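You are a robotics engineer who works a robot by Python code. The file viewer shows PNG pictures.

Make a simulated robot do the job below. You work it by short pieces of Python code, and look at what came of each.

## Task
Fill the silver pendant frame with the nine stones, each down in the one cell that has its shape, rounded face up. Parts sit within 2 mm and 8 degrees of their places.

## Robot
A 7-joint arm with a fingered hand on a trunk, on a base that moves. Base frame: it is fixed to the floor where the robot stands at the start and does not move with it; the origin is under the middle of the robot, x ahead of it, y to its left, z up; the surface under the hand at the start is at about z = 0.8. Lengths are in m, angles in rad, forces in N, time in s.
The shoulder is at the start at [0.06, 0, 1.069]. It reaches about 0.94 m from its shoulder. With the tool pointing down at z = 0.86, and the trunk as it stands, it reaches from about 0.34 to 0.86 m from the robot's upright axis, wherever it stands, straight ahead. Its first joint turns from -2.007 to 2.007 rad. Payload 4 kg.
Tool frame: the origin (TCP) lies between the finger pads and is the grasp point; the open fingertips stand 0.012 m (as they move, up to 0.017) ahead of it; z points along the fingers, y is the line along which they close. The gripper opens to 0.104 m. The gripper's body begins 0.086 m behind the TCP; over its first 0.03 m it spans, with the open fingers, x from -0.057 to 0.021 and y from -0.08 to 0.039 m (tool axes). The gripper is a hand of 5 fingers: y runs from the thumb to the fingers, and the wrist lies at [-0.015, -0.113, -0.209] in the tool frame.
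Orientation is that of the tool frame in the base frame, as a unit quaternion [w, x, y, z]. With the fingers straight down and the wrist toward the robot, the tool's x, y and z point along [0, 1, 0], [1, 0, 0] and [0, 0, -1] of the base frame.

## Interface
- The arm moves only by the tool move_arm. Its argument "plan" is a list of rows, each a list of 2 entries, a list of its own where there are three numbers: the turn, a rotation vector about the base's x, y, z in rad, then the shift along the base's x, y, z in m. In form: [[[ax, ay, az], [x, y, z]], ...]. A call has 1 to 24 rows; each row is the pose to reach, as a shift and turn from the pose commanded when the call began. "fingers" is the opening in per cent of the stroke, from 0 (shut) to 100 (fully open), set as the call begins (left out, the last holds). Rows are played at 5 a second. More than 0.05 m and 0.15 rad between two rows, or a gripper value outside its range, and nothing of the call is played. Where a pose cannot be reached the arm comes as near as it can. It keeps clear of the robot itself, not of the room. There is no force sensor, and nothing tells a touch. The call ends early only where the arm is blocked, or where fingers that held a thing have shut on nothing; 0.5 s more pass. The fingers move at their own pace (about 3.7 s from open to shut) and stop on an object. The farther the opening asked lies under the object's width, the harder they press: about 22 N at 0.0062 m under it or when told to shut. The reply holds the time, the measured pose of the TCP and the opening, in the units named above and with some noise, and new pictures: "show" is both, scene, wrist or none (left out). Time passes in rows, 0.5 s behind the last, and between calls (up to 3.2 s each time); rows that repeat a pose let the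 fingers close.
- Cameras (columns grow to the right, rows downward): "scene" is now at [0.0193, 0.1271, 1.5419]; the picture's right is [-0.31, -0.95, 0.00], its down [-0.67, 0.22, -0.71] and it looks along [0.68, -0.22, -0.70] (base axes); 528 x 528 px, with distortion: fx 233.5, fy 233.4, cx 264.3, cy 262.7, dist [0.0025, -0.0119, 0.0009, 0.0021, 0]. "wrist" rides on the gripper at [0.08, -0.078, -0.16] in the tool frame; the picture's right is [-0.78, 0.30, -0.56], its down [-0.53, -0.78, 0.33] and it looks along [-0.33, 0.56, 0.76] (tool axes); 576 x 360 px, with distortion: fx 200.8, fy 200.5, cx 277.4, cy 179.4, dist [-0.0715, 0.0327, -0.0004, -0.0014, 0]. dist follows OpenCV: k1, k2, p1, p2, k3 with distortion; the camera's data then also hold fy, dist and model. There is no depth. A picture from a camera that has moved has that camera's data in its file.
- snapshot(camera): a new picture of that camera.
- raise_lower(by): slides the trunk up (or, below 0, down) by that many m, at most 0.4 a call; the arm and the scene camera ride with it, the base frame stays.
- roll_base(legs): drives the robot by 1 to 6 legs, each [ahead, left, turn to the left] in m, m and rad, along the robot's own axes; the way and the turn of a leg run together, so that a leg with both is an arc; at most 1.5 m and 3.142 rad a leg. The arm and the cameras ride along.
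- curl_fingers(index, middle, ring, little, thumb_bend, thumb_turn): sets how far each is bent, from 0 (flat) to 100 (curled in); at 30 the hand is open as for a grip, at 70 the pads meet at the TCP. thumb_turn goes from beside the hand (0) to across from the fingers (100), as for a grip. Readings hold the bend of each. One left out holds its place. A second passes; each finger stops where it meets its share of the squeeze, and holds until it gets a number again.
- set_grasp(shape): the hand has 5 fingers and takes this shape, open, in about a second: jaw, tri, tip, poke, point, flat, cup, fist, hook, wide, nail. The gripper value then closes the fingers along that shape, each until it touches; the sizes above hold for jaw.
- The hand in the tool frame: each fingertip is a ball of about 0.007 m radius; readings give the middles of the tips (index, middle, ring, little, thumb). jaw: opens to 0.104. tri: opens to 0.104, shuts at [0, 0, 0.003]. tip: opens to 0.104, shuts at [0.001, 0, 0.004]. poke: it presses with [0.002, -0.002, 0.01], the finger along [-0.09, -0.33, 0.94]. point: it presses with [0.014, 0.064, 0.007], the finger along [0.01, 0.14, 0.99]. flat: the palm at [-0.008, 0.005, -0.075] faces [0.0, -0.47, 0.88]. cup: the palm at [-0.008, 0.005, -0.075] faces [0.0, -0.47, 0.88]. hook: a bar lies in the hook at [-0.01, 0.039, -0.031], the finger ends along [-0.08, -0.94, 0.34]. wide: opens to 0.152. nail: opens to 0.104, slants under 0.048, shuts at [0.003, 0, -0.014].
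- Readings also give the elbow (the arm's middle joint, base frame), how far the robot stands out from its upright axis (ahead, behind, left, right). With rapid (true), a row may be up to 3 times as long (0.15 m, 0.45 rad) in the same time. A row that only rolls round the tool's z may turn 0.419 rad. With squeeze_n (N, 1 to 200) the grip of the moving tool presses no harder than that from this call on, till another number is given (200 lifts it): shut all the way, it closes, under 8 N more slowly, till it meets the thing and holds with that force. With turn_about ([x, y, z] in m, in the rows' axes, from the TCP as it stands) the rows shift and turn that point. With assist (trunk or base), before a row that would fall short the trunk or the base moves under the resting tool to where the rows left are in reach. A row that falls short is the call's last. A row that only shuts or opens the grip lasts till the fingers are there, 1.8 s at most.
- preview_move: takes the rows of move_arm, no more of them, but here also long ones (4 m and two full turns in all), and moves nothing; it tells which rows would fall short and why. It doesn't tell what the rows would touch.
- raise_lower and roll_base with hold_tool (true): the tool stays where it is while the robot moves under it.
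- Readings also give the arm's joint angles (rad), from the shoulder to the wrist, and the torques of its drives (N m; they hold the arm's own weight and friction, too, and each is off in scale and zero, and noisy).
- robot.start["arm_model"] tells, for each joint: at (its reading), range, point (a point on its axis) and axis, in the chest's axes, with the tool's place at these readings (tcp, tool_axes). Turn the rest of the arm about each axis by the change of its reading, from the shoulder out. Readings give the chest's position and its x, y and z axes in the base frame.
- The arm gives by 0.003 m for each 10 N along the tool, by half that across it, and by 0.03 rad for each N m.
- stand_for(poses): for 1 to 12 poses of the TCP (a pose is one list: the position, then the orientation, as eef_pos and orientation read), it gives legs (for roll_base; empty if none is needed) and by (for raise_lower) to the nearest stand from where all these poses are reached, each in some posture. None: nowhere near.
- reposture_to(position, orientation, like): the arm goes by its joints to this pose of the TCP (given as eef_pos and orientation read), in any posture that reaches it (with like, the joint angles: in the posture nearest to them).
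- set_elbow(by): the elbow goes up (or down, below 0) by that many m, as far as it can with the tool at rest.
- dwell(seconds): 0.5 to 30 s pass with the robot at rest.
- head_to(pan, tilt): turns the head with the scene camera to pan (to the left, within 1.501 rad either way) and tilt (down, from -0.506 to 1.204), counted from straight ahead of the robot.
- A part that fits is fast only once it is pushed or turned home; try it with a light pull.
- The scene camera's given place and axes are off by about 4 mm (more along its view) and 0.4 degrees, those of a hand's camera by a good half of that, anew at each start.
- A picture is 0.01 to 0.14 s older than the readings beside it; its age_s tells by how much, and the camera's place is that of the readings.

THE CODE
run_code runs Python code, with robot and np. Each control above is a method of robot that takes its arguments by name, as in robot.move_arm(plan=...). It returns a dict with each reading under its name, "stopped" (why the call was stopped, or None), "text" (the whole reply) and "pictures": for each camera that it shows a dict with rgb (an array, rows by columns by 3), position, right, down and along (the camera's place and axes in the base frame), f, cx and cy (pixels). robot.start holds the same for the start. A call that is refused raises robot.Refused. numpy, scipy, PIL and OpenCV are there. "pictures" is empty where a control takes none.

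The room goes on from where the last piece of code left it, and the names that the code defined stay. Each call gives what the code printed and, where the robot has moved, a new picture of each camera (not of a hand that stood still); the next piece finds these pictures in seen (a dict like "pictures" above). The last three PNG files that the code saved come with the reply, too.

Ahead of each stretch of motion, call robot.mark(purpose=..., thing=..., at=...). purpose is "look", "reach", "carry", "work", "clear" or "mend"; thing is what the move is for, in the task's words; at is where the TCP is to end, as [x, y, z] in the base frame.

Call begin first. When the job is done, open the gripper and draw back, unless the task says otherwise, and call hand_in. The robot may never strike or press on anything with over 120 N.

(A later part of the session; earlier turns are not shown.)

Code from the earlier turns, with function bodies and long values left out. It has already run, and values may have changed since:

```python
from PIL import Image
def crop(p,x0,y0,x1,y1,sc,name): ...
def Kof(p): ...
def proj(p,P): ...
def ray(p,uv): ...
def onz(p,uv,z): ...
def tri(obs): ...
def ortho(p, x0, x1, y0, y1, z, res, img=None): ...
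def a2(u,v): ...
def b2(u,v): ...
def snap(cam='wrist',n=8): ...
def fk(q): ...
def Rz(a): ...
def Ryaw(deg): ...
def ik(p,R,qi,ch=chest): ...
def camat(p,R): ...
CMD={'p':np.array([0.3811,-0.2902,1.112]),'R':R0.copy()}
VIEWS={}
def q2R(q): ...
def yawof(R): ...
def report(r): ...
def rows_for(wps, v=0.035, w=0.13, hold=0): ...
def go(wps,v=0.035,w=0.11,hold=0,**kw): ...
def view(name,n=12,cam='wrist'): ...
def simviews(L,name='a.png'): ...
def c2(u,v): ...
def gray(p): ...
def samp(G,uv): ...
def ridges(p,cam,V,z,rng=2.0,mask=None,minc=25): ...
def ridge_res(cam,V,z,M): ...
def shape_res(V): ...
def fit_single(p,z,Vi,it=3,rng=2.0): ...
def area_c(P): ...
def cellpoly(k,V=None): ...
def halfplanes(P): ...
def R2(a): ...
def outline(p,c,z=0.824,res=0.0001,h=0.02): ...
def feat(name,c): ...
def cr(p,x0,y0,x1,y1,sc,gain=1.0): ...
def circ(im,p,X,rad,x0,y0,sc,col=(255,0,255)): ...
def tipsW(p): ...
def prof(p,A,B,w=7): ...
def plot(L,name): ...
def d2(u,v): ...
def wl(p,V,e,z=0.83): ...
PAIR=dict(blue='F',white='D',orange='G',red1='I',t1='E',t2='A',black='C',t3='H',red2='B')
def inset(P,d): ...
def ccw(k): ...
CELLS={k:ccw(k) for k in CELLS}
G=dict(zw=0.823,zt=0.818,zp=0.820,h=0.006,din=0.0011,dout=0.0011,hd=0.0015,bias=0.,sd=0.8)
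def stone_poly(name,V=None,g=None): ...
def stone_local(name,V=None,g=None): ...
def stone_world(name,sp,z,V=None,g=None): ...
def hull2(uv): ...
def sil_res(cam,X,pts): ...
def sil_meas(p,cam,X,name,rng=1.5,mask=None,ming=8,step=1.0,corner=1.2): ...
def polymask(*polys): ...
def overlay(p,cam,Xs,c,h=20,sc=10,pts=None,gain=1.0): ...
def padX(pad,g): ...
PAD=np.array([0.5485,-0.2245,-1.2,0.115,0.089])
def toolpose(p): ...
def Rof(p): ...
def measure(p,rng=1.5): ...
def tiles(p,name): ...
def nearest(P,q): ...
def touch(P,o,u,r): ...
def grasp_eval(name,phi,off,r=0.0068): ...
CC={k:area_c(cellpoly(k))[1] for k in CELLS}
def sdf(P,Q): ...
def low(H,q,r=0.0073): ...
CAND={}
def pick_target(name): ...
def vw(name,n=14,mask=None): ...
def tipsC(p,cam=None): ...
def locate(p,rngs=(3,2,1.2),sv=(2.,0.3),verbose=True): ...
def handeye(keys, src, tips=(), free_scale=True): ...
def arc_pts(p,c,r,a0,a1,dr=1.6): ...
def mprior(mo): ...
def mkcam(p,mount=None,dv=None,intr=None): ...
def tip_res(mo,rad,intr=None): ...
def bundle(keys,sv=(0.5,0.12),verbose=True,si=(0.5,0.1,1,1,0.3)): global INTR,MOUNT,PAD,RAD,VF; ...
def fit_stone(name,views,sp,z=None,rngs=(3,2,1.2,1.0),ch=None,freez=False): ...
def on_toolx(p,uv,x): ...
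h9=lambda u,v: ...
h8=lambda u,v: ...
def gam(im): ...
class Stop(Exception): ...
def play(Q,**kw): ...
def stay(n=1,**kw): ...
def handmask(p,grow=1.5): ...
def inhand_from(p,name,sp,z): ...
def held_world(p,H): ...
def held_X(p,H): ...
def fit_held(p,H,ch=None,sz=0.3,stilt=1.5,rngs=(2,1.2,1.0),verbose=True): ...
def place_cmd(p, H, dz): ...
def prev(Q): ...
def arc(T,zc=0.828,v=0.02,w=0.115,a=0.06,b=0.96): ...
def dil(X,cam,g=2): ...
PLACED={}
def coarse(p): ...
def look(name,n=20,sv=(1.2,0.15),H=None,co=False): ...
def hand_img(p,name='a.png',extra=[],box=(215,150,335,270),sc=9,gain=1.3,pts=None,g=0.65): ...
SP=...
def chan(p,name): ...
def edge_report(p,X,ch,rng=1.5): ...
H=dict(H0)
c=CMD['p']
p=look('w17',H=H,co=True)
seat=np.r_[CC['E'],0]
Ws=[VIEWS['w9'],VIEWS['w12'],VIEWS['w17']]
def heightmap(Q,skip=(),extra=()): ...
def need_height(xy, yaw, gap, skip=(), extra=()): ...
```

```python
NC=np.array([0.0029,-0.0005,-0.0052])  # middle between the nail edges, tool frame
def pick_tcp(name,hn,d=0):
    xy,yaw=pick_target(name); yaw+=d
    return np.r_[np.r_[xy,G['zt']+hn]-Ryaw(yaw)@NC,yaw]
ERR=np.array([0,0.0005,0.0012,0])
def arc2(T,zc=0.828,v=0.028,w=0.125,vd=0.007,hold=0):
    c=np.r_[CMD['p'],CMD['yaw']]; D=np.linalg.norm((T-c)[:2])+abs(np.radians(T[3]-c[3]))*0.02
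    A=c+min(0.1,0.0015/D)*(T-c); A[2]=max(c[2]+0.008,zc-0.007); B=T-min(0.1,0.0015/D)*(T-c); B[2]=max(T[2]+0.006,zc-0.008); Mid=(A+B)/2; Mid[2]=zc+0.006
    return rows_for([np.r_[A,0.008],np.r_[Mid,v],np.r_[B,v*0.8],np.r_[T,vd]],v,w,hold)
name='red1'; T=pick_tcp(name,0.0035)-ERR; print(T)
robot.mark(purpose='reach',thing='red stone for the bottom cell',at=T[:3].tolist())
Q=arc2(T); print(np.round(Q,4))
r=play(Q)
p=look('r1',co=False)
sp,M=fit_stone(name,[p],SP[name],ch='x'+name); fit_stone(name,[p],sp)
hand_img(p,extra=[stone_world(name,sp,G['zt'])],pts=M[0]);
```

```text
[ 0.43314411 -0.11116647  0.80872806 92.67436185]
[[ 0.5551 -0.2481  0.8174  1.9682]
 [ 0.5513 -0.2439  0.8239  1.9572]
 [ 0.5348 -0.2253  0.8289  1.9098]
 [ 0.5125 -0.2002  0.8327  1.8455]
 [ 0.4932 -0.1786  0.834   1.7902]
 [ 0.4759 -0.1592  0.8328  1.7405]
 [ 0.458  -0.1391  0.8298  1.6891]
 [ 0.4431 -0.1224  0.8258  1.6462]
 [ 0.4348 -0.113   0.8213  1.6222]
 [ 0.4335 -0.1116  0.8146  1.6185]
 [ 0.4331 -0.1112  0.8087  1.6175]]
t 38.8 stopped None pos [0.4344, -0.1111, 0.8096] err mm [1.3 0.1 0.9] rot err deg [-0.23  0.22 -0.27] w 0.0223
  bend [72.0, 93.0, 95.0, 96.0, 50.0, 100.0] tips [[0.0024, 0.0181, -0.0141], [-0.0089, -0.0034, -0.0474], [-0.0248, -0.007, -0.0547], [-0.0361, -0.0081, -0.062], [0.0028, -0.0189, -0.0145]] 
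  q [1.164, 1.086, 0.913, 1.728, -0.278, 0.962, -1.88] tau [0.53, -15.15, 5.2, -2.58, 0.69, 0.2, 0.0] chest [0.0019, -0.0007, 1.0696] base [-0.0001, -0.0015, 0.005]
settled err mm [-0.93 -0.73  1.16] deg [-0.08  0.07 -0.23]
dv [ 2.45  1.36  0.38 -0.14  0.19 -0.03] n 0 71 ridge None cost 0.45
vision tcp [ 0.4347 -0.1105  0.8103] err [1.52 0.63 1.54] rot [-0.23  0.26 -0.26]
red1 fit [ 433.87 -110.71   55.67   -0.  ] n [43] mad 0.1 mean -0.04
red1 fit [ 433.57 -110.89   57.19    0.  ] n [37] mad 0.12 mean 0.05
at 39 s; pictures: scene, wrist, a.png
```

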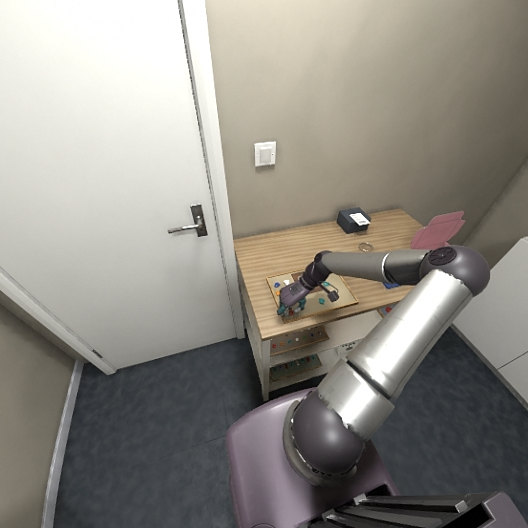

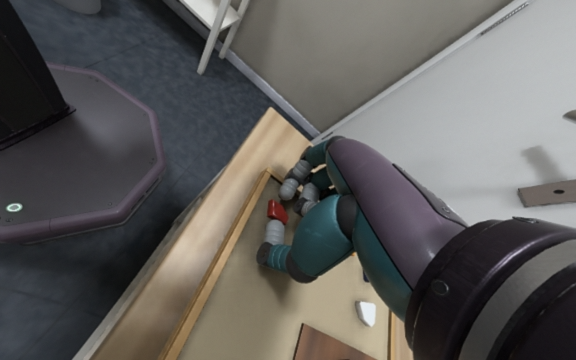

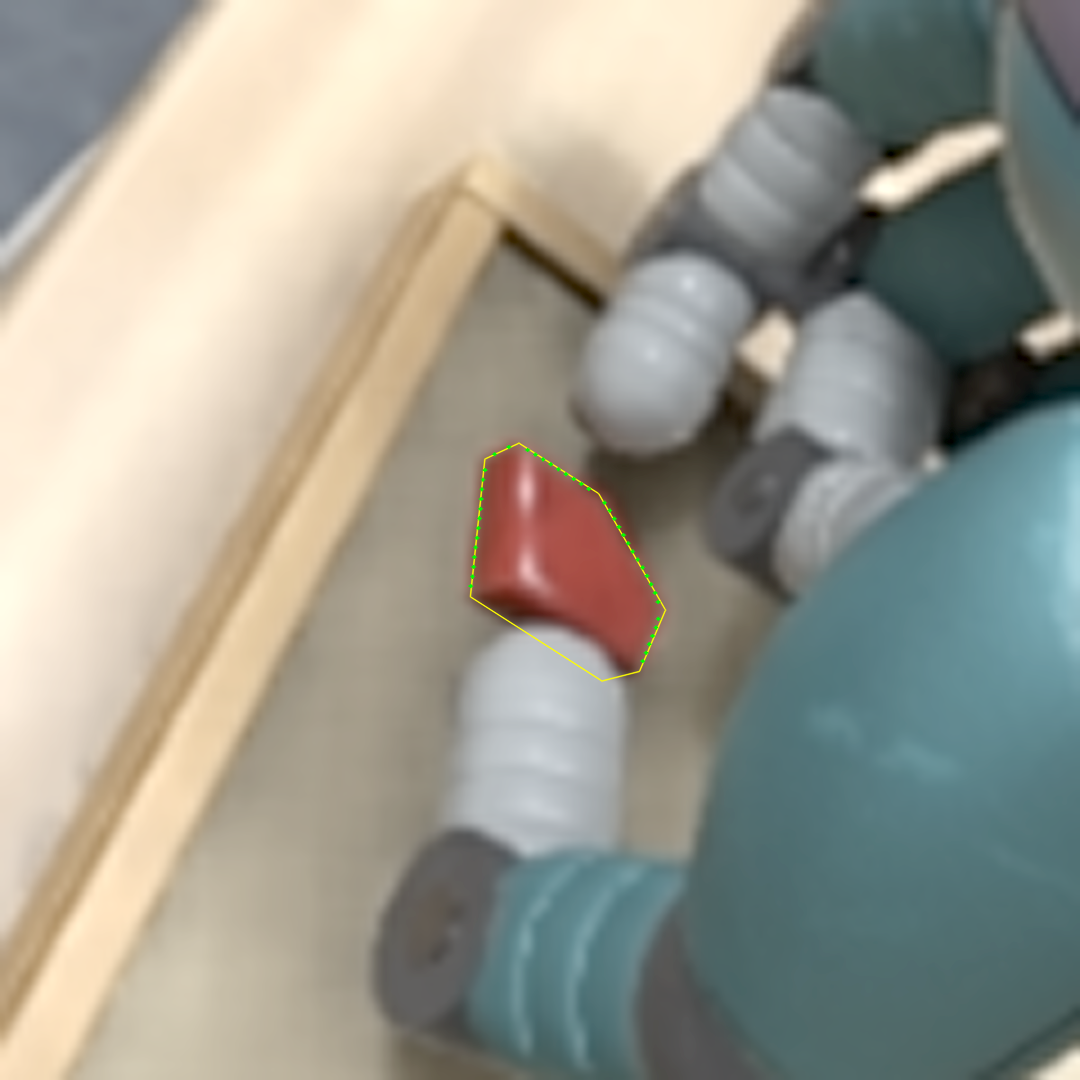

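```python
def corr_pick(p,name,hn,d=0):
    cam=mkcam(p); T=pick_tcp(name,hn,d); dl=T-np.r_[cam['t'],yawof(cam['Rt'])]; dl[3]=(dl[3]+180)%360-180
    print('correction',np.round(dl*[1e3,1e3,1e3,1],2)); return np.r_[CMD['p'],CMD['yaw']]+dl
SP[name]=sp; T=corr_pick(p,name,0.0026)
r=go([T],hold=4,fingers=0,squeeze_n=5)
p=look('r2')
sp,M=fit_stone(name,[p],SP[name],ch='x'+name); fit_stone(name,[p],sp)
H0=inhand_from(p,name,sp,G['zt']); print(H0['t'])
hand_img(p,extra=[stone_world(name,sp,G['zt'])],pts=M[0],box=(250,183,305,243),sc=16);
```

```text
correction [-0.92  0.94 -1.24 -0.75]
t 40.4 stopped None pos [0.434, -0.1105, 0.8088] err mm [ 1.8 -0.3  1.3] rot err deg [-0.12  0.11 -0.32] w 0.009
  bend [74.0, 98.0, 100.0, 100.0, 50.0, 100.0] tips [[0.0027, 0.011, -0.0129], [-0.009, -0.0045, -0.0546], [-0.0246, -0.0066, -0.0614], [-0.0356, -0.0073, -0.0678], [0.0036, -0.0142, -0.0153]] 
  q [1.168, 1.086, 0.911, 1.733, -0.272, 0.951, -1.871] tau [0.49, -14.91, 4.69, -2.08, 0.43, 0.09, -0.02] chest [0.0017, -0.0007, 1.0696] base [-0.0001, -0.0015, 0.005]
settled err mm [ 0.12 -0.83  1.96] deg [-0.11  0.22 -0.29]
dv [ 1.4   1.33  0.04 -0.1   0.14 -0.05] n 0 70 ridge None cost 0.32
vision tcp [ 0.4337 -0.1097  0.8095] err [1.53 0.5  2.  ] rot [-0.21  0.36 -0.35]
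red1 fit [ 433.49 -110.85   57.38    0.  ] n [29] mad 0.09 mean 0.01
red1 fit [ 433.17 -110.91   59.41    0.  ] n [25] mad 0.07 mean 0.03
[ 0.00029872 -0.00111634 -0.0021268 ]
at 40 s; pictures: scene, wrist, a.png
```

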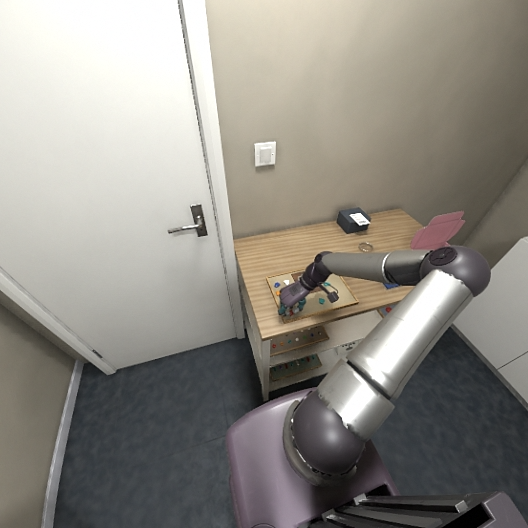

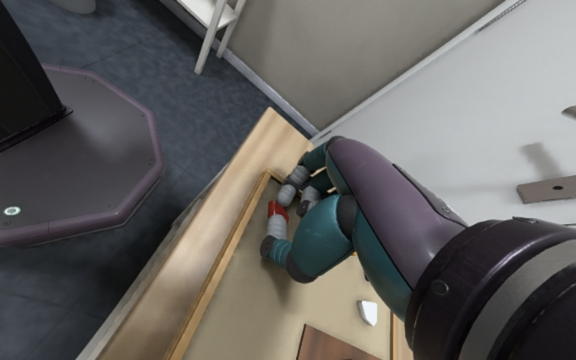

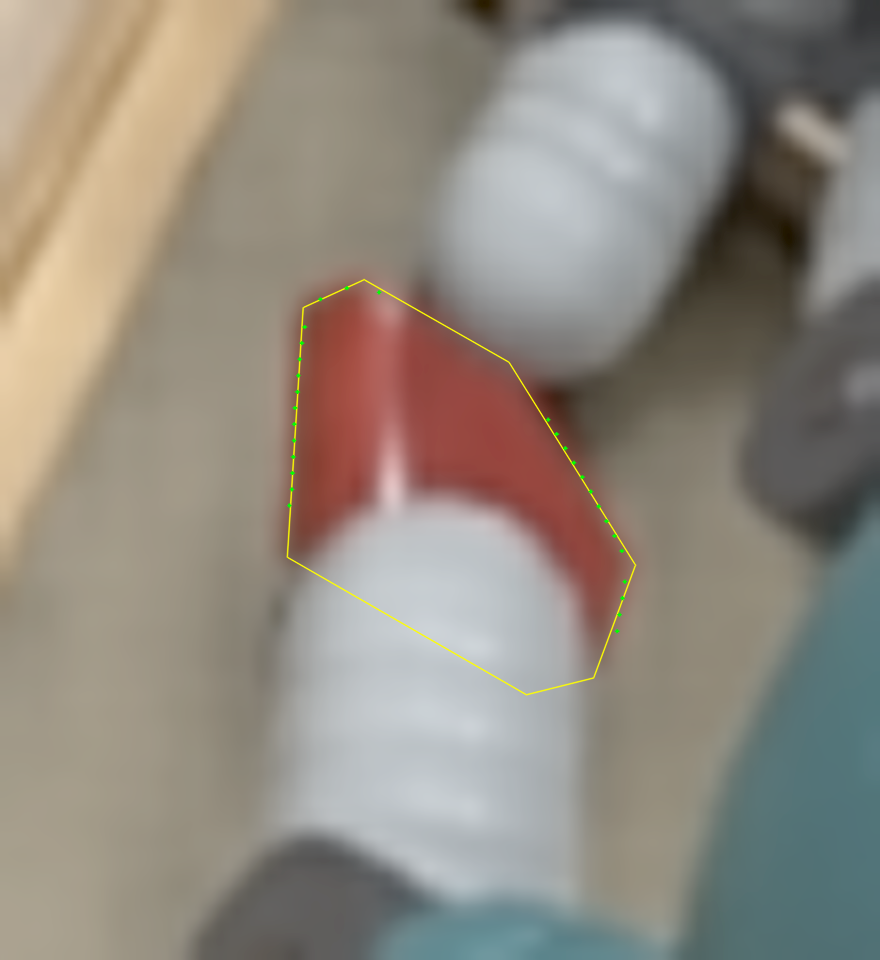

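```python
c=CMD['p']
robot.mark(purpose='carry',thing='red stone for the bottom cell',at=[CC['I'][0],CC['I'][1],0.813])
r=go([(c[0],c[1],c[2]+0.007,CMD['yaw'])],v=0.004)
p=look('r3'); H=fit_held(p,H0); fit_held(p,H0,ch=name)
for k in('r2','r3'): edge_report(VIEWS[k],held_X(VIEWS[k],H0),name)
hand_img(p,extra=[held_X(p,H0)],box=(250,183,305,243),sc=16);
```

```text
t 41.3 stopped None pos [0.4344, -0.1094, 0.8143] err mm [ 2.2  0.8 -0.2] rot err deg [-0.    0.11 -0.21] w 0.0091
  bend [74.0, 100.0, 100.0, 100.0, 50.0, 100.0] tips [[0.0027, 0.011, -0.0129], [-0.0079, -0.0033, -0.0566], [-0.0251, -0.0052, -0.064], [-0.0372, -0.0057, -0.0696], [0.0036, -0.0142, -0.0153]] 
  q [1.173, 1.073, 0.918, 1.74, -0.267, 0.956, -1.868] tau [0.71, -16.08, 5.61, -2.31, 0.82, 0.31, 0.07] chest [0.0018, -0.0007, 1.0695] base [-0.0001, -0.0015, 0.005]
settled err mm [ 0.26  0.28 -0.37] deg [-0.05  0.15 -0.26]
dv [ 1.09  1.17 -0.2  -0.11  0.13 -0.1 ] n 0 71 ridge None cost 0.36
vision tcp [ 0.4336 -0.1088  0.8139] err [ 1.35  1.45 -0.57] rot [-0.16  0.28 -0.35]
in-hand change (tool axes) [ 0.05 -0.02 -0.05 -0.03 -0.26 -1.83] n 30 mad 0.08
in-hand change (tool axes) [ 0.29  0.22 -0.01 -0.41 -0.44 -3.96] n 27 mad 0.06
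red1 n-20: k=6 off=0.08 ang=11.0 sd=0.09 | n176: k=14 off=0.43 ang=1.0 sd=0.07 | n32: k=7 off=0.33 ang=-7.3 sd=0.21
red1 n-20: k=6 off=0.09 ang=10.7 sd=0.13 | n176: k=14 off=0.45 ang=0.8 sd=0.08 | n60: k=6 off=-0.03 ang=12.0 sd=0.44 | n32: k=7 off=0.69 ang=-6.0 sd=0.34
at 41 s; pictures: scene, wrist, a.png
```

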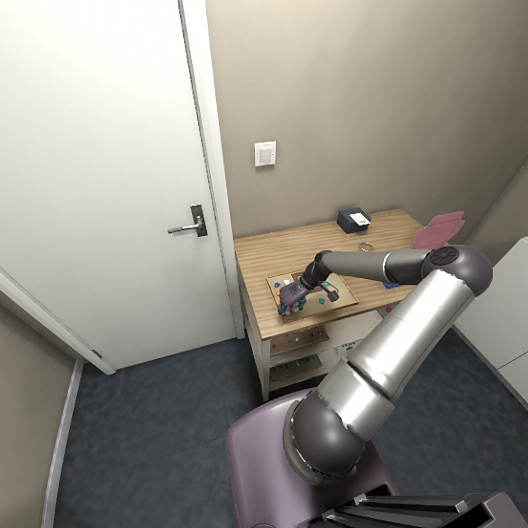

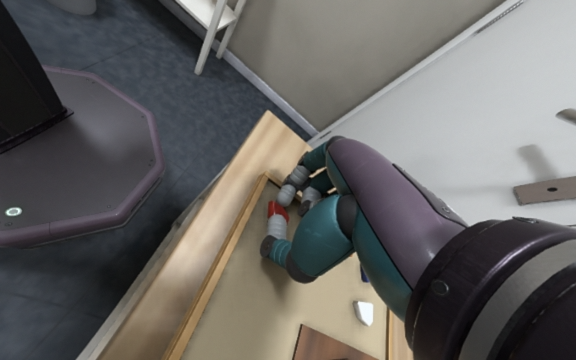

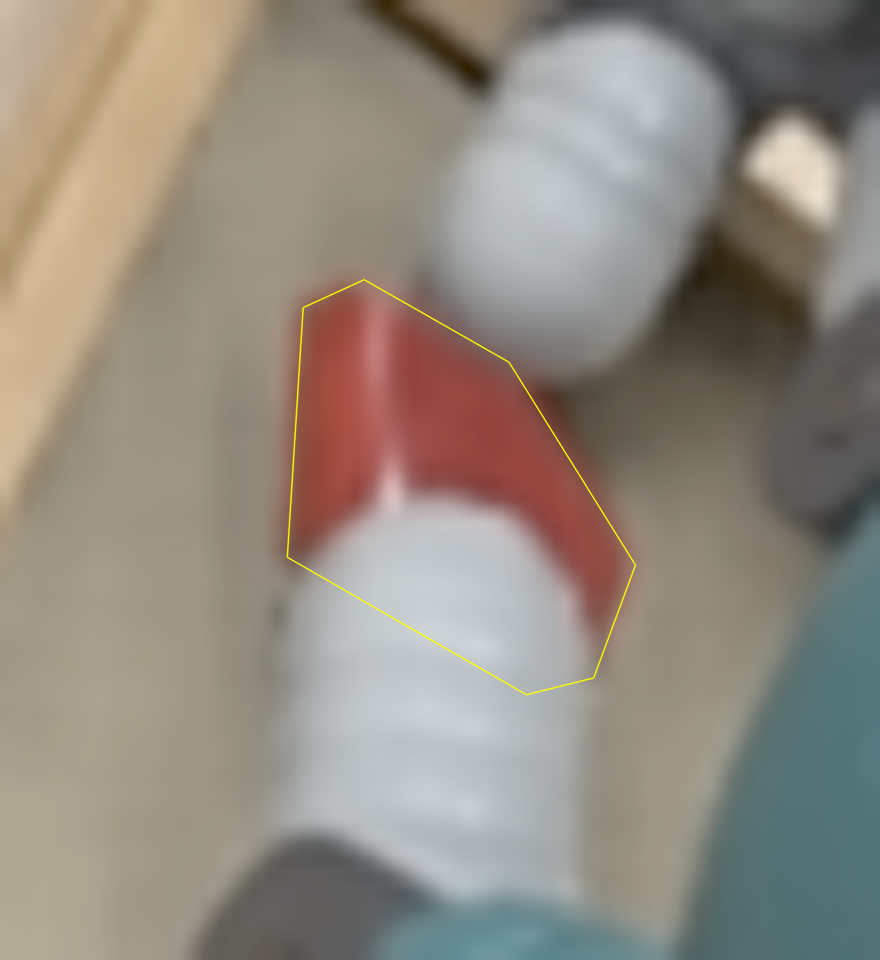

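```python
def place_far(p,H,dz,err=(0.0003,0.0003,0.0012)):
    T=place_cmd(p,H,dz); T[:3]+=mkcam(p)['t']-p['cmd'][0]-np.array(err); return T
T=place_far(p,H,0.0025); print(T)
r=play(arc2(T,zc=0.826,v=0.025,vd=0.004))
p=look('r4',H=H,co=True); H1=fit_held(p,H); T=place_cmd(p,H,0.0005); place_cmd(p,H1,0)
edge_report(p,held_X(p,H0),name)
hand_img(p,extra=[held_X(p,H),stone_world('t1',*PLACED['t1'])],box=(240,150,330,245),sc=11);
```

```text
stone off cell mm [-81.04 118.6   -1.19] turn 59.21 tilt [-0.3 -0.1]
[ 0.51514679 -0.22848003  0.81641284 32.71859667]
t 44.1 stopped None pos [0.5156, -0.2282, 0.8182] err mm [0.5 0.3 1.8] rot err deg [ 0.06  0.36 -0.36] w 0.0091
  bend [74.0, 100.0, 100.0, 100.0, 50.0, 100.0] tips [[0.0027, 0.011, -0.0129], [-0.0079, -0.0033, -0.0566], [-0.0251, -0.0052, -0.064], [-0.0372, -0.0057, -0.0696], [0.0036, -0.0142, -0.0153]] 
  q [1.218, 1.014, 0.766, 1.641, -0.007, 0.492, -1.358] tau [0.01, -16.69, 4.74, -3.66, 0.45, -0.23, 0.11] chest [0.0019, -0.001, 1.0696] base [-0.0001, -0.0015, 0.005]
settled err mm [-0.62 -0.89  0.31] deg [ 0.09  0.28 -0.32]
[2.  1.5 0.  0.  0.  0. ]
dv [ 0.6   1.28  1.13 -0.23 -0.24 -0.04] n 50 438 ridge 0.04 cost 0.6
vision tcp [ 0.5151 -0.2281  0.8179] err [-0.02  0.39  1.45] rot [-0.14  0.04 -0.36]
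in-hand change (tool axes) [ 0.22  0.04 -0.06 -0.35 -0.71  0.13] n 28 mad 0.08
stone off cell mm [-0.33  0.11  2.74] turn -0.0 tilt [-0.5  0.5]
stone off cell mm [-0.36  0.28  2.8 ] turn -0.13 tilt [-1.2  0.9]
red1 n-120: k=5 off=-0.62 ang=2.3 sd=0.48 | n60: k=6 off=-0.02 ang=-16.4 sd=0.39
at 44 s; pictures: scene, wrist, a.png
```

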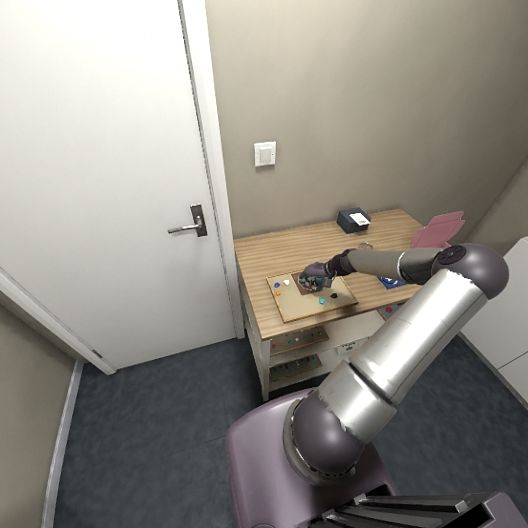

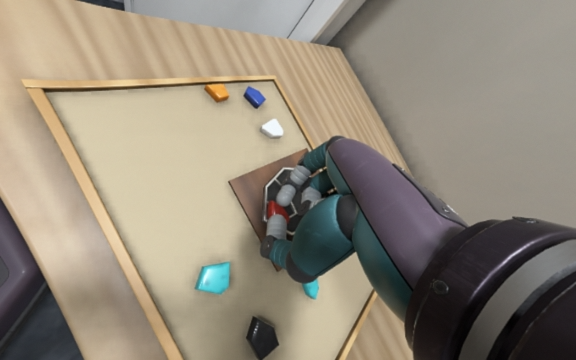

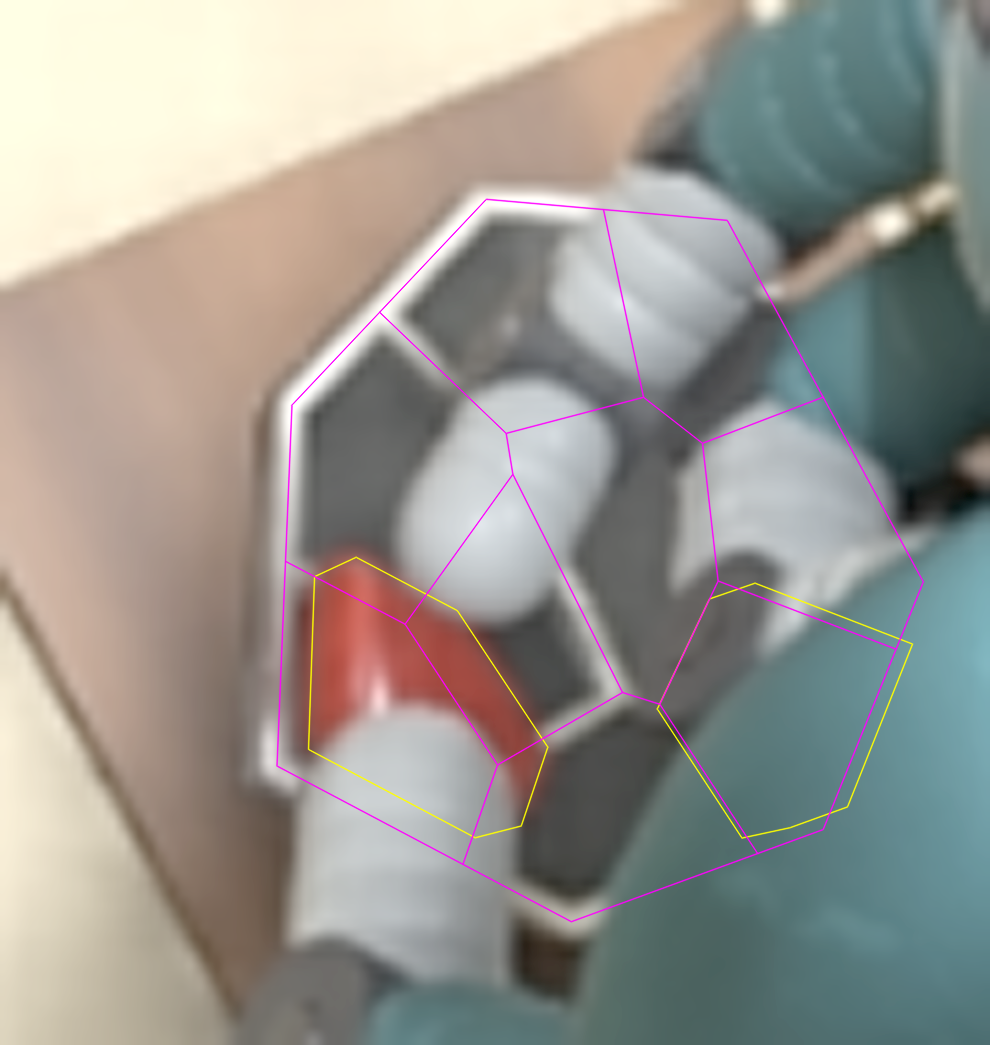

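```python
T=(place_cmd(p,H,0.0008)+place_cmd(p,H1,0.0008))/2; T2=T-[0,0,0.0028,0]
r=go([T,T2],v=0.0015)
p=look('r5',H=H,co=True); H1=fit_held(p,H); T=place_cmd(p,H,0.0005); place_cmd(p,H1,0)
hand_img(p,extra=[held_X(p,H)],box=(250,183,305,243),sc=16);
```

```text
stone off cell mm [-0.33  0.11  2.74] turn -0.0 tilt [-0.5  0.5]
stone off cell mm [-0.36  0.28  2.8 ] turn -0.13 tilt [-1.2  0.9]
t 45.2 stopped None pos [0.5155, -0.2291, 0.812] err mm [ 0.  -0.4  0.4] rot err deg [ 0.06  0.36 -0.43] w 0.0093
  bend [74.0, 100.0, 100.0, 100.0, 50.0, 100.0] tips [[0.0029, 0.0111, -0.0139], [-0.0079, -0.0033, -0.0566], [-0.0251, -0.0052, -0.064], [-0.0372, -0.0057, -0.0696], [0.0019, -0.0133, -0.0151]] 
  q [1.218, 1.026, 0.763, 1.637, -0.01, 0.487, -1.363] tau [0.06, -16.26, 4.27, -3.96, 0.25, -0.15, -0.03] chest [0.0019, -0.0009, 1.0696] base [-0.0001, -0.0015, 0.005]
settled err mm [-0.52  0.28  0.03] deg [ 0.14  0.14 -0.26]
[1.5 0.  0.  0.  0.  0. ]
dv [ 0.29 -0.13  1.34 -0.23 -0.14 -0.13] n 42 438 ridge 0.117 cost 0.62
vision tcp [ 0.5153 -0.2285  0.813 ] err [-0.23  0.15  1.37] rot [-0.09  0.   -0.39]
in-hand change (tool axes) [-0.76 -0.31  0.01 -0.28  0.03  2.06] n 28 mad 0.11
stone off cell mm [-0.19 -0.33 -2.11] turn 0.03 tilt [-0.5  0.5]
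stone off cell mm [-0.04 -1.13 -2.12] turn -2.03 tilt [-0.7  0.3]
at 45 s; pictures: scene, wrist, a.png
```

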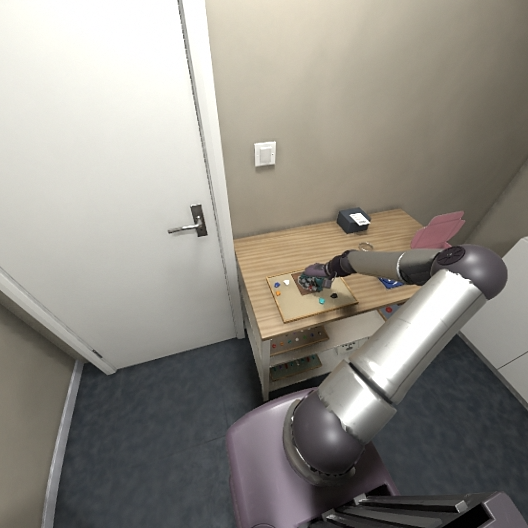

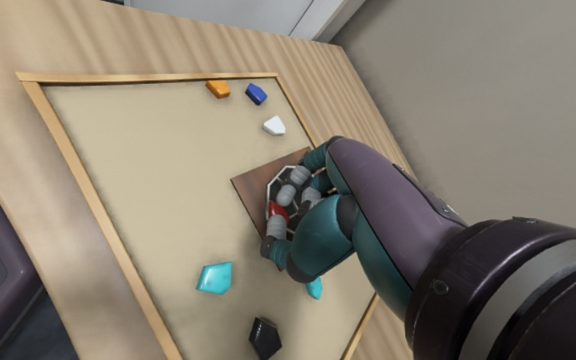

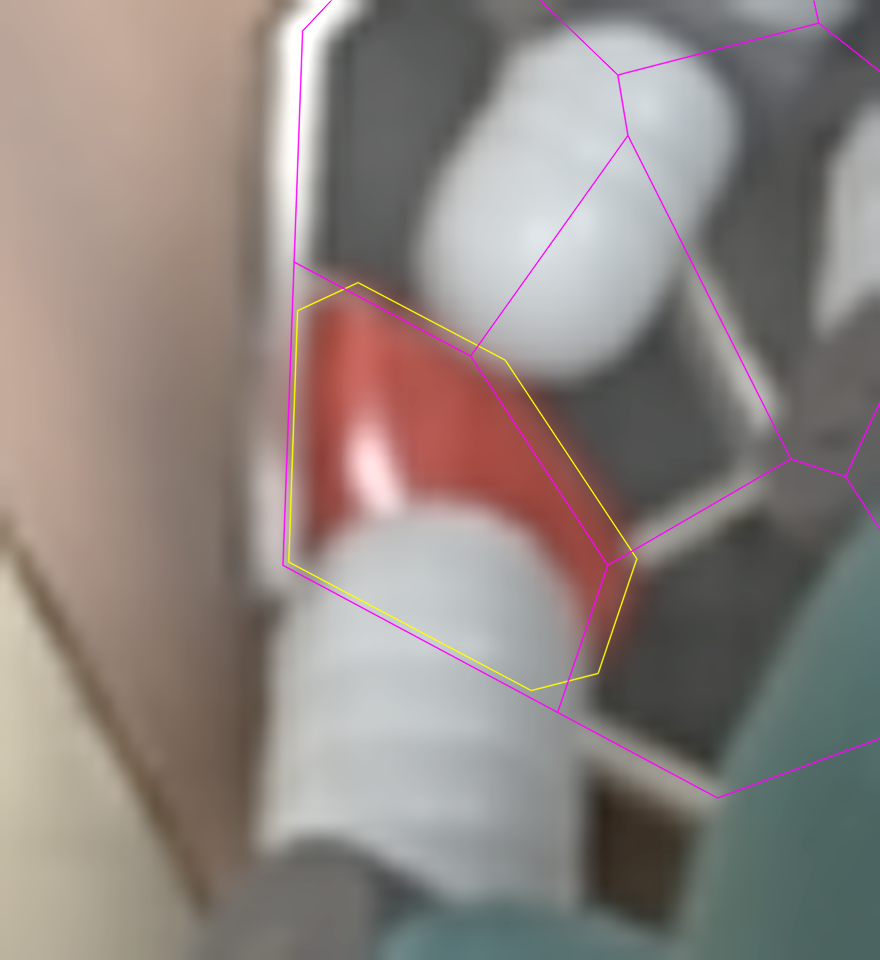

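```python
for ch in('R','xred1'):
    for k in('r4','r5'): print(k,end=' '); edge_report(VIEWS[k],held_X(VIEWS[k],H),ch,2)
Image.fromarray(np.hstack([gam(cr(VIEWS[k],258,190,300,235,14,1.3)) for k in('r3','r4','r5')])).save('a.png')
```

```text
r4 R n-19: k=6 off=-0.08 ang=-15.0 sd=0.32 | n-118: k=8 off=0.53 ang=-5.0 sd=1.06 | n178: k=12 off=0.07 ang=1.0 sd=0.05 | n62: k=5 off=-0.68 ang=-23.7 sd=0.16 | n34: k=12 off=0.37 ang=5.8 sd=0.38
r5 R n-19: k=6 off=-0.08 ang=-14.6 sd=0.29 | n-118: k=7 off=0.01 ang=-9.9 sd=0.83 | n62: k=5 off=-0.85 ang=-11.9 sd=0.11 | n34: k=12 off=-0.16 ang=-0.5 sd=0.47
r4 xred1 n-19: k=6 off=0.36 ang=11.6 sd=0.03 | n178: k=14 off=0.21 ang=-1.2 sd=0.09 | n62: k=8 off=-0.42 ang=-5.0 sd=0.07 | n34: k=13 off=0.04 ang=-0.0 sd=0.19
r5 xred1 n-19: k=6 off=0.30 ang=9.9 sd=0.02 | n178: k=14 off=-0.77 ang=-1.9 sd=0.13 | n62: k=8 off=-0.70 ang=-1.0 sd=0.06 | n34: k=13 off=-0.09 ang=1.2 sd=0.14
at 45 s; pictures: a.png
```

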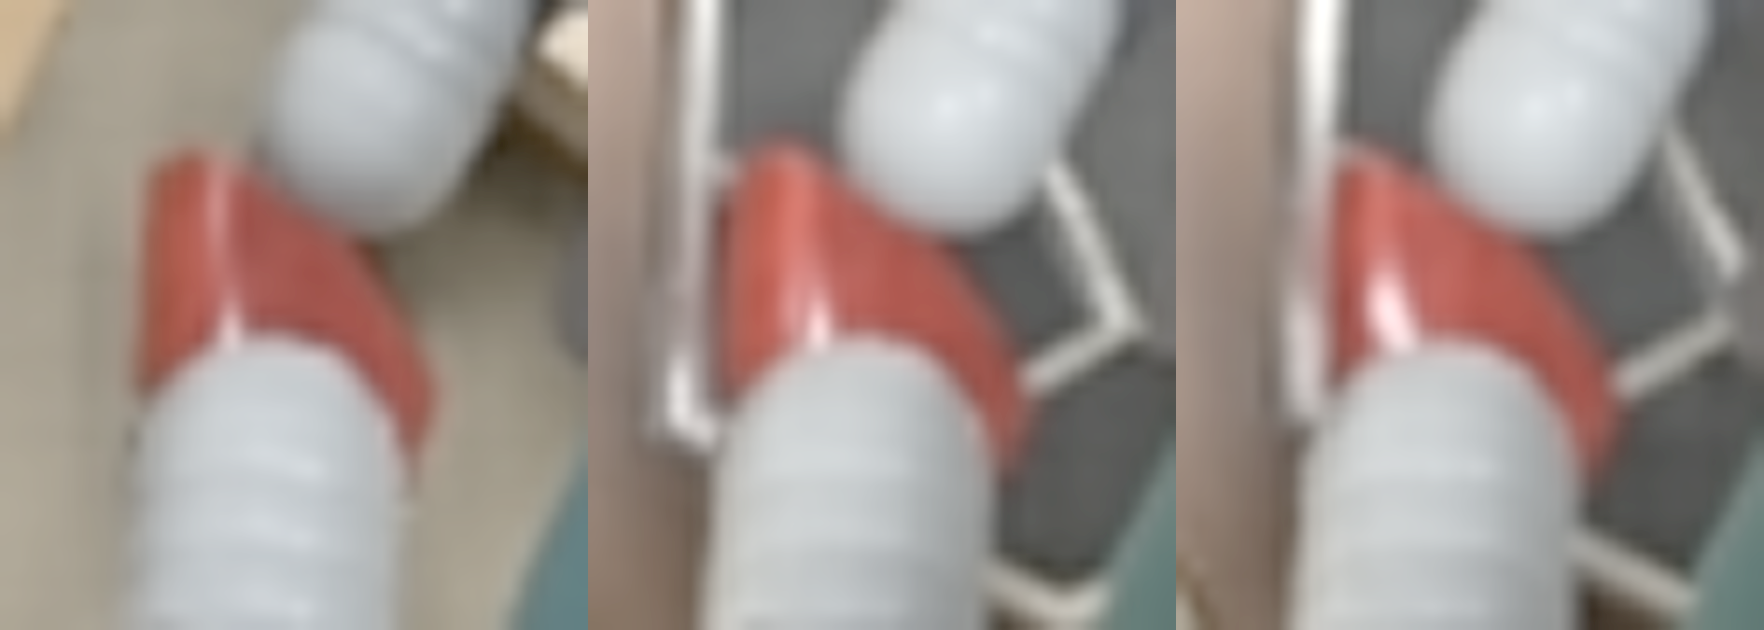

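```python
c=CMD['p']
r=go([(c[0]-0.0007,c[1]+0.0007,c[2],CMD['yaw'])])
p=look('r6',H=H,co=True); place_cmd(p,H,0)
edge_report(p,held_X(p,H),'xred1',2)
robot.mark(purpose='clear',thing='red stone in the bottom cell',at=CMD['p'].tolist())
r=stay(1,fingers=17)
p=look('r7',H=H,co=True); seat=np.r_[CC['I'],0]
edge_report(p,stone_world(name,seat,G['zw']-0.002),'xred1',2)
Image.fromarray(np.hstack([gam(cr(VIEWS[k],258,190,300,235,14,1.3)) for k in('r5','r6','r7')])).save('b.png')
hand_img(p,extra=[stone_world(name,seat,G['zw']-0.002)],box=(250,183,305,243),sc=16);
```

```text
t 45.7 stopped None pos [0.5154, -0.2289, 0.8119] err mm [ 0.6 -0.9  0.3] rot err deg [ 0.01  0.26 -0.43] w 0.0093
  bend [74.0, 100.0, 100.0, 100.0, 50.0, 100.0] tips [[0.0029, 0.0111, -0.0139], [-0.0079, -0.0033, -0.0566], [-0.0251, -0.0052, -0.064], [-0.0372, -0.0057, -0.0696], [0.0019, -0.0133, -0.0151]] 
  q [1.216, 1.026, 0.763, 1.637, -0.01, 0.485, -1.361] tau [0.62, -16.77, 4.39, -3.0, 0.37, 0.01, 0.09] chest [0.0018, -0.0009, 1.0696] base [-0.0001, -0.0015, 0.005]
settled err mm [-0.02 -0.27 -0.15] deg [ 0.1   0.14 -0.28]
[2. 0. 0. 0. 0. 0.]
dv [ 0.42 -0.22  1.33 -0.25 -0.13 -0.13] n 43 439 ridge 0.105 cost 0.61
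vision tcp [ 0.5152 -0.2285  0.8128] err [ 0.4  -0.5   1.18] rot [-0.15  0.01 -0.42]
stone off cell mm [-0.26 -0.28 -2.3 ] turn 0.01 tilt [-0.5  0.5]
xred1 n-19: k=6 off=0.34 ang=10.5 sd=0.02 | n178: k=14 off=-0.79 ang=-2.6 sd=0.10 | n62: k=8 off=-0.62 ang=-1.2 sd=0.11 | n34: k=13 off=-0.08 ang=1.0 sd=0.13
t 47.1 stopped None pos [0.5163, -0.228, 0.8116] err mm [ 1.5 -0.  -0. ] rot err deg [ 0.01  0.26 -0.43] w 0.0176
  bend [72.0, 93.0, 96.0, 97.0, 50.0, 100.0] tips [[0.0034, 0.0157, -0.013], [-0.0079, -0.0041, -0.0485], [-0.0246, -0.0058, -0.0557], [-0.0357, -0.0076, -0.063], [0.0019, -0.0171, -0.0147]] 
  q [1.218, 1.026, 0.763, 1.641, -0.01, 0.482, -1.363] tau [0.16, -17.19, 5.11, -3.76, 0.47, -0.11, 0.05] chest [0.0018, -0.001, 1.0696] base [-0.0001, -0.0015, 0.005]
settled err mm [-0.15  0.85 -1.43] deg [ 0.12  0.28 -0.35]
[ 2.  -0.5  0.   0.   0.   0. ]
dv [ 0.09 -0.77  1.66 -0.26 -0.28 -0.16] n 41 433 ridge 0.112 cost 0.67
vision tcp [ 0.5147 -0.2279  0.8119] err [-0.06  0.08  0.24] rot [-0.14  0.   -0.51]
xred1 n-18: k=6 off=-0.81 ang=6.7 sd=0.10 | n178: k=14 off=-0.56 ang=-1.8 sd=0.05 | n62: k=8 off=-1.26 ang=-1.3 sd=0.07 | n33: k=13 off=-1.01 ang=-1.3 sd=0.12
at 47 s; pictures: scene, wrist, b.png, a.png
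```

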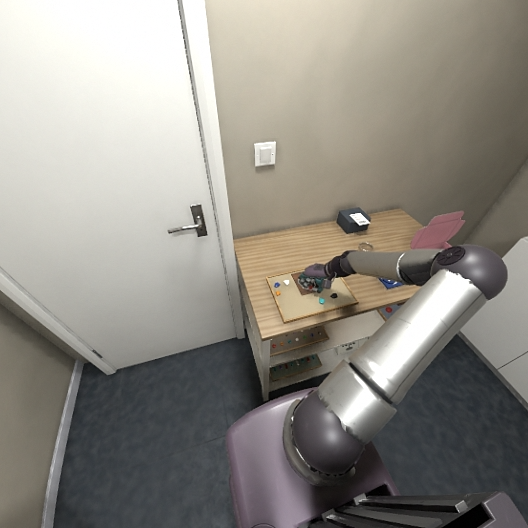

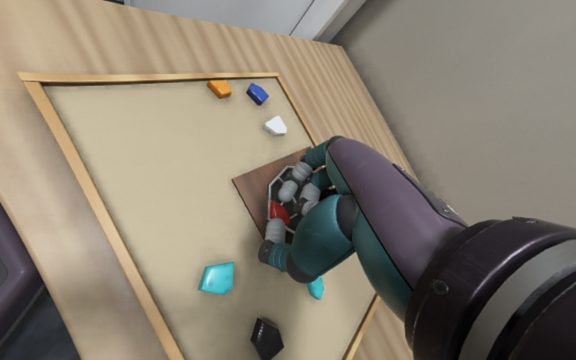

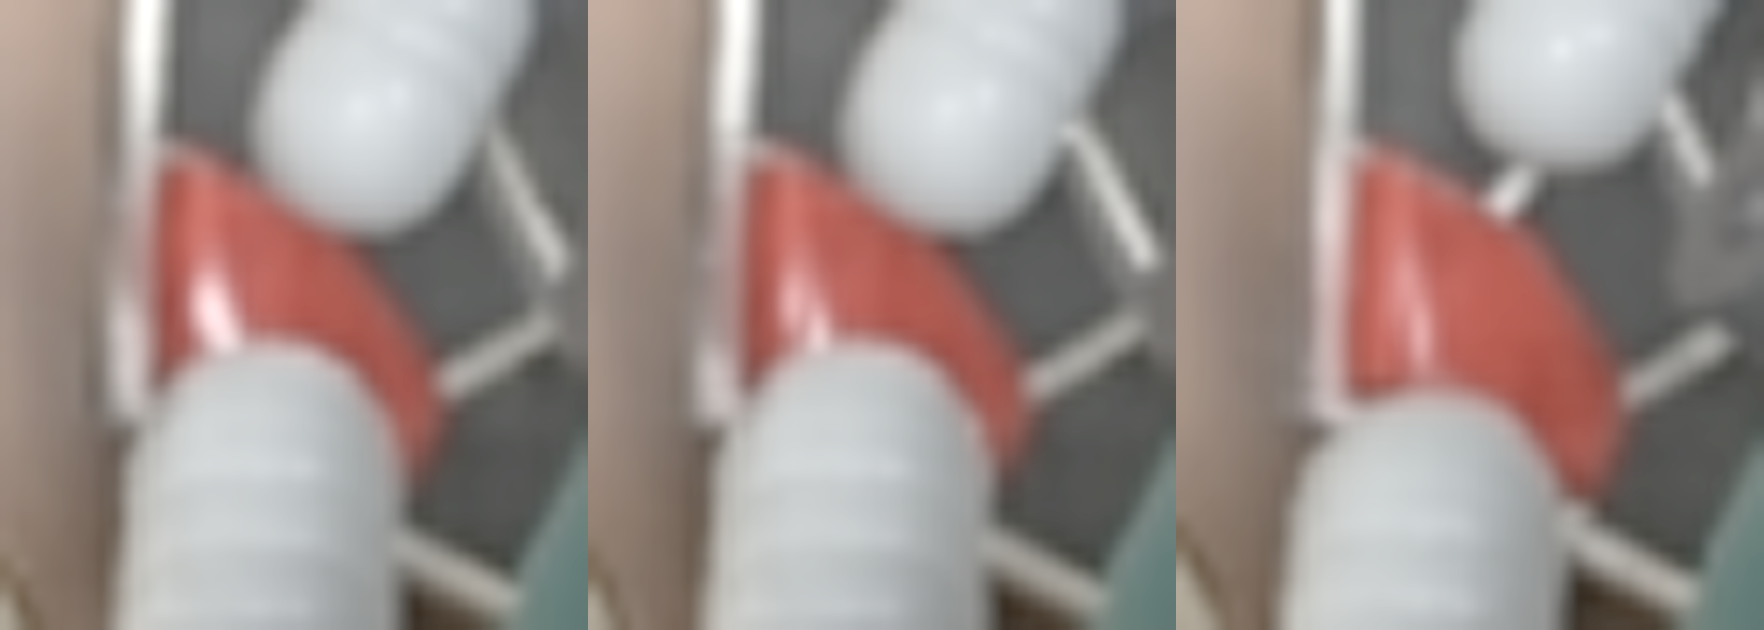

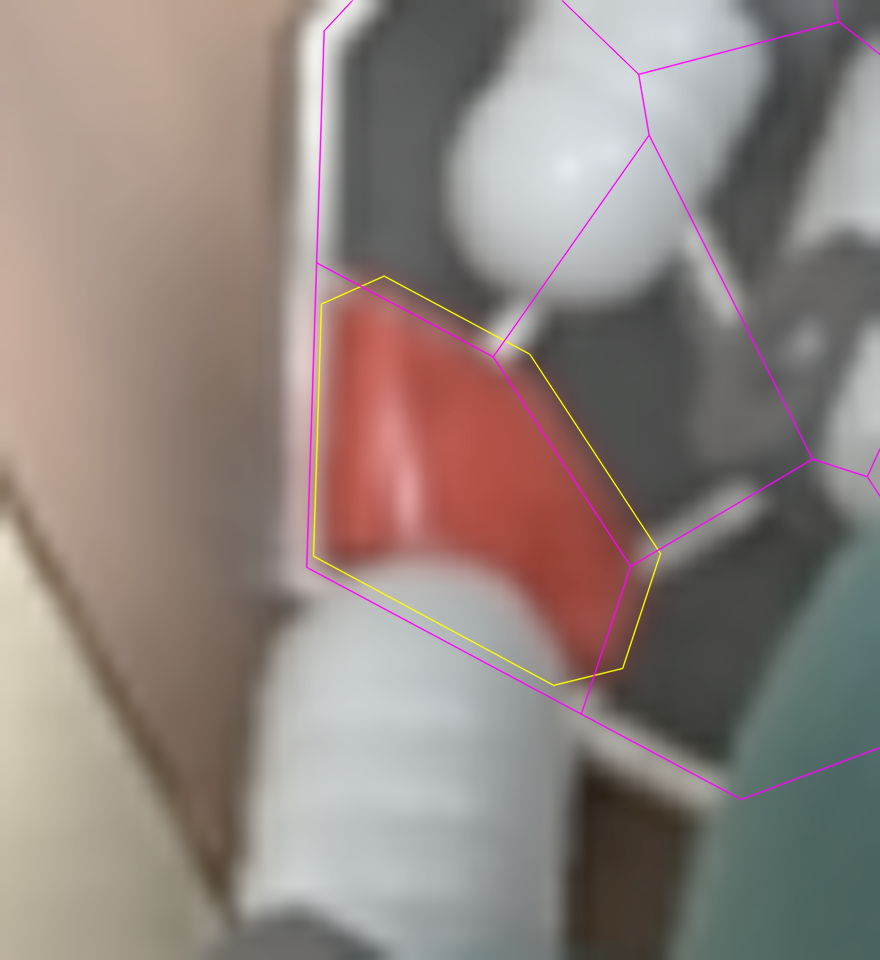

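```python
PLACED['red1']=(seat,G['zw']-0.0025)
name='t3'; T=pick_tcp(name,0.0033,-180)-ERR; print(T)
robot.mark(purpose='reach',thing='slim turquoise stone for the lower right cell',at=T[:3].tolist())
r=play(arc2(T,zc=0.826),fingers=20)
p=look('h1',co=True)
sp,M=fit_stone(name,[p],SP[name],ch='x'+name); print(SP[name])
hand_img(p,extra=[stone_world(name,sp,G['zt'])]+[stone_world(k,*v) for k,v in PLACED.items()],pts=M[0],box=(140,110,310,250),sc=7,gain=1.0);
def top(p,name='b.png',z=None,res=0.0001,lines=True,g=0.7,gain=1.):
    z=G['zw'] if z is None else z
    im=ortho(mkcam(p),0.497,0.592,-0.27,-0.185,z,res,img=p['f32']); im=(255*(np.clip(im*gain,0,255)/255)**g).astype(np.uint8)
    if name: Image.fromarray(im).save(name)
    return im
top(p); T=corr_pick(p,name,0.003,-180)
```

```text
[  0.51205691  -0.30361503   0.80852806 -16.68376839]
t 49.6 stopped None pos [0.512, -0.3049, 0.8095] err mm [-0.1 -1.3  1. ] rot err deg [ 0.46  0.34 -0.15] w 0.0205
  bend [72.0, 93.0, 95.0, 96.0, 50.0, 100.0] tips [[0.0029, 0.0177, -0.0138], [-0.0079, -0.0041, -0.0485], [-0.0258, -0.0065, -0.0564], [-0.0367, -0.0072, -0.0625], [0.0021, -0.0179, -0.0157]] 
  q [1.018, 0.852, 0.415, 1.756, 0.284, 0.009, -0.815] tau [-0.17, -16.59, 2.4, -4.98, 0.0, -0.61, 0.01] chest [0.002, -0.0009, 1.0696] base [-0.0001, -0.0015, 0.005]
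settled err mm [ 0.52 -0.78  0.7 ] deg [ 0.4   0.21 -0.19]
[-0.5  1.   0.   0.   0.   0. ]
dv [-1.4   1.03  1.46 -0.06  0.49 -0.01] n 237 769 ridge 0.126 cost 0.75
vision tcp [ 0.5112 -0.3034  0.8107] err [-0.88  0.26  2.16] rot [ 0.34  0.7  -0.2 ]
t3 fit [ 513.42 -300.11   82.21   -0.  ] n [39] mad 0.1 mean -0.08
[ 0.51318065 -0.29938043 83.31623161]
correction [ 0.88  0.24 -1.26  0.2 ]
at 50 s; pictures: scene, wrist, a.png, b.png
```

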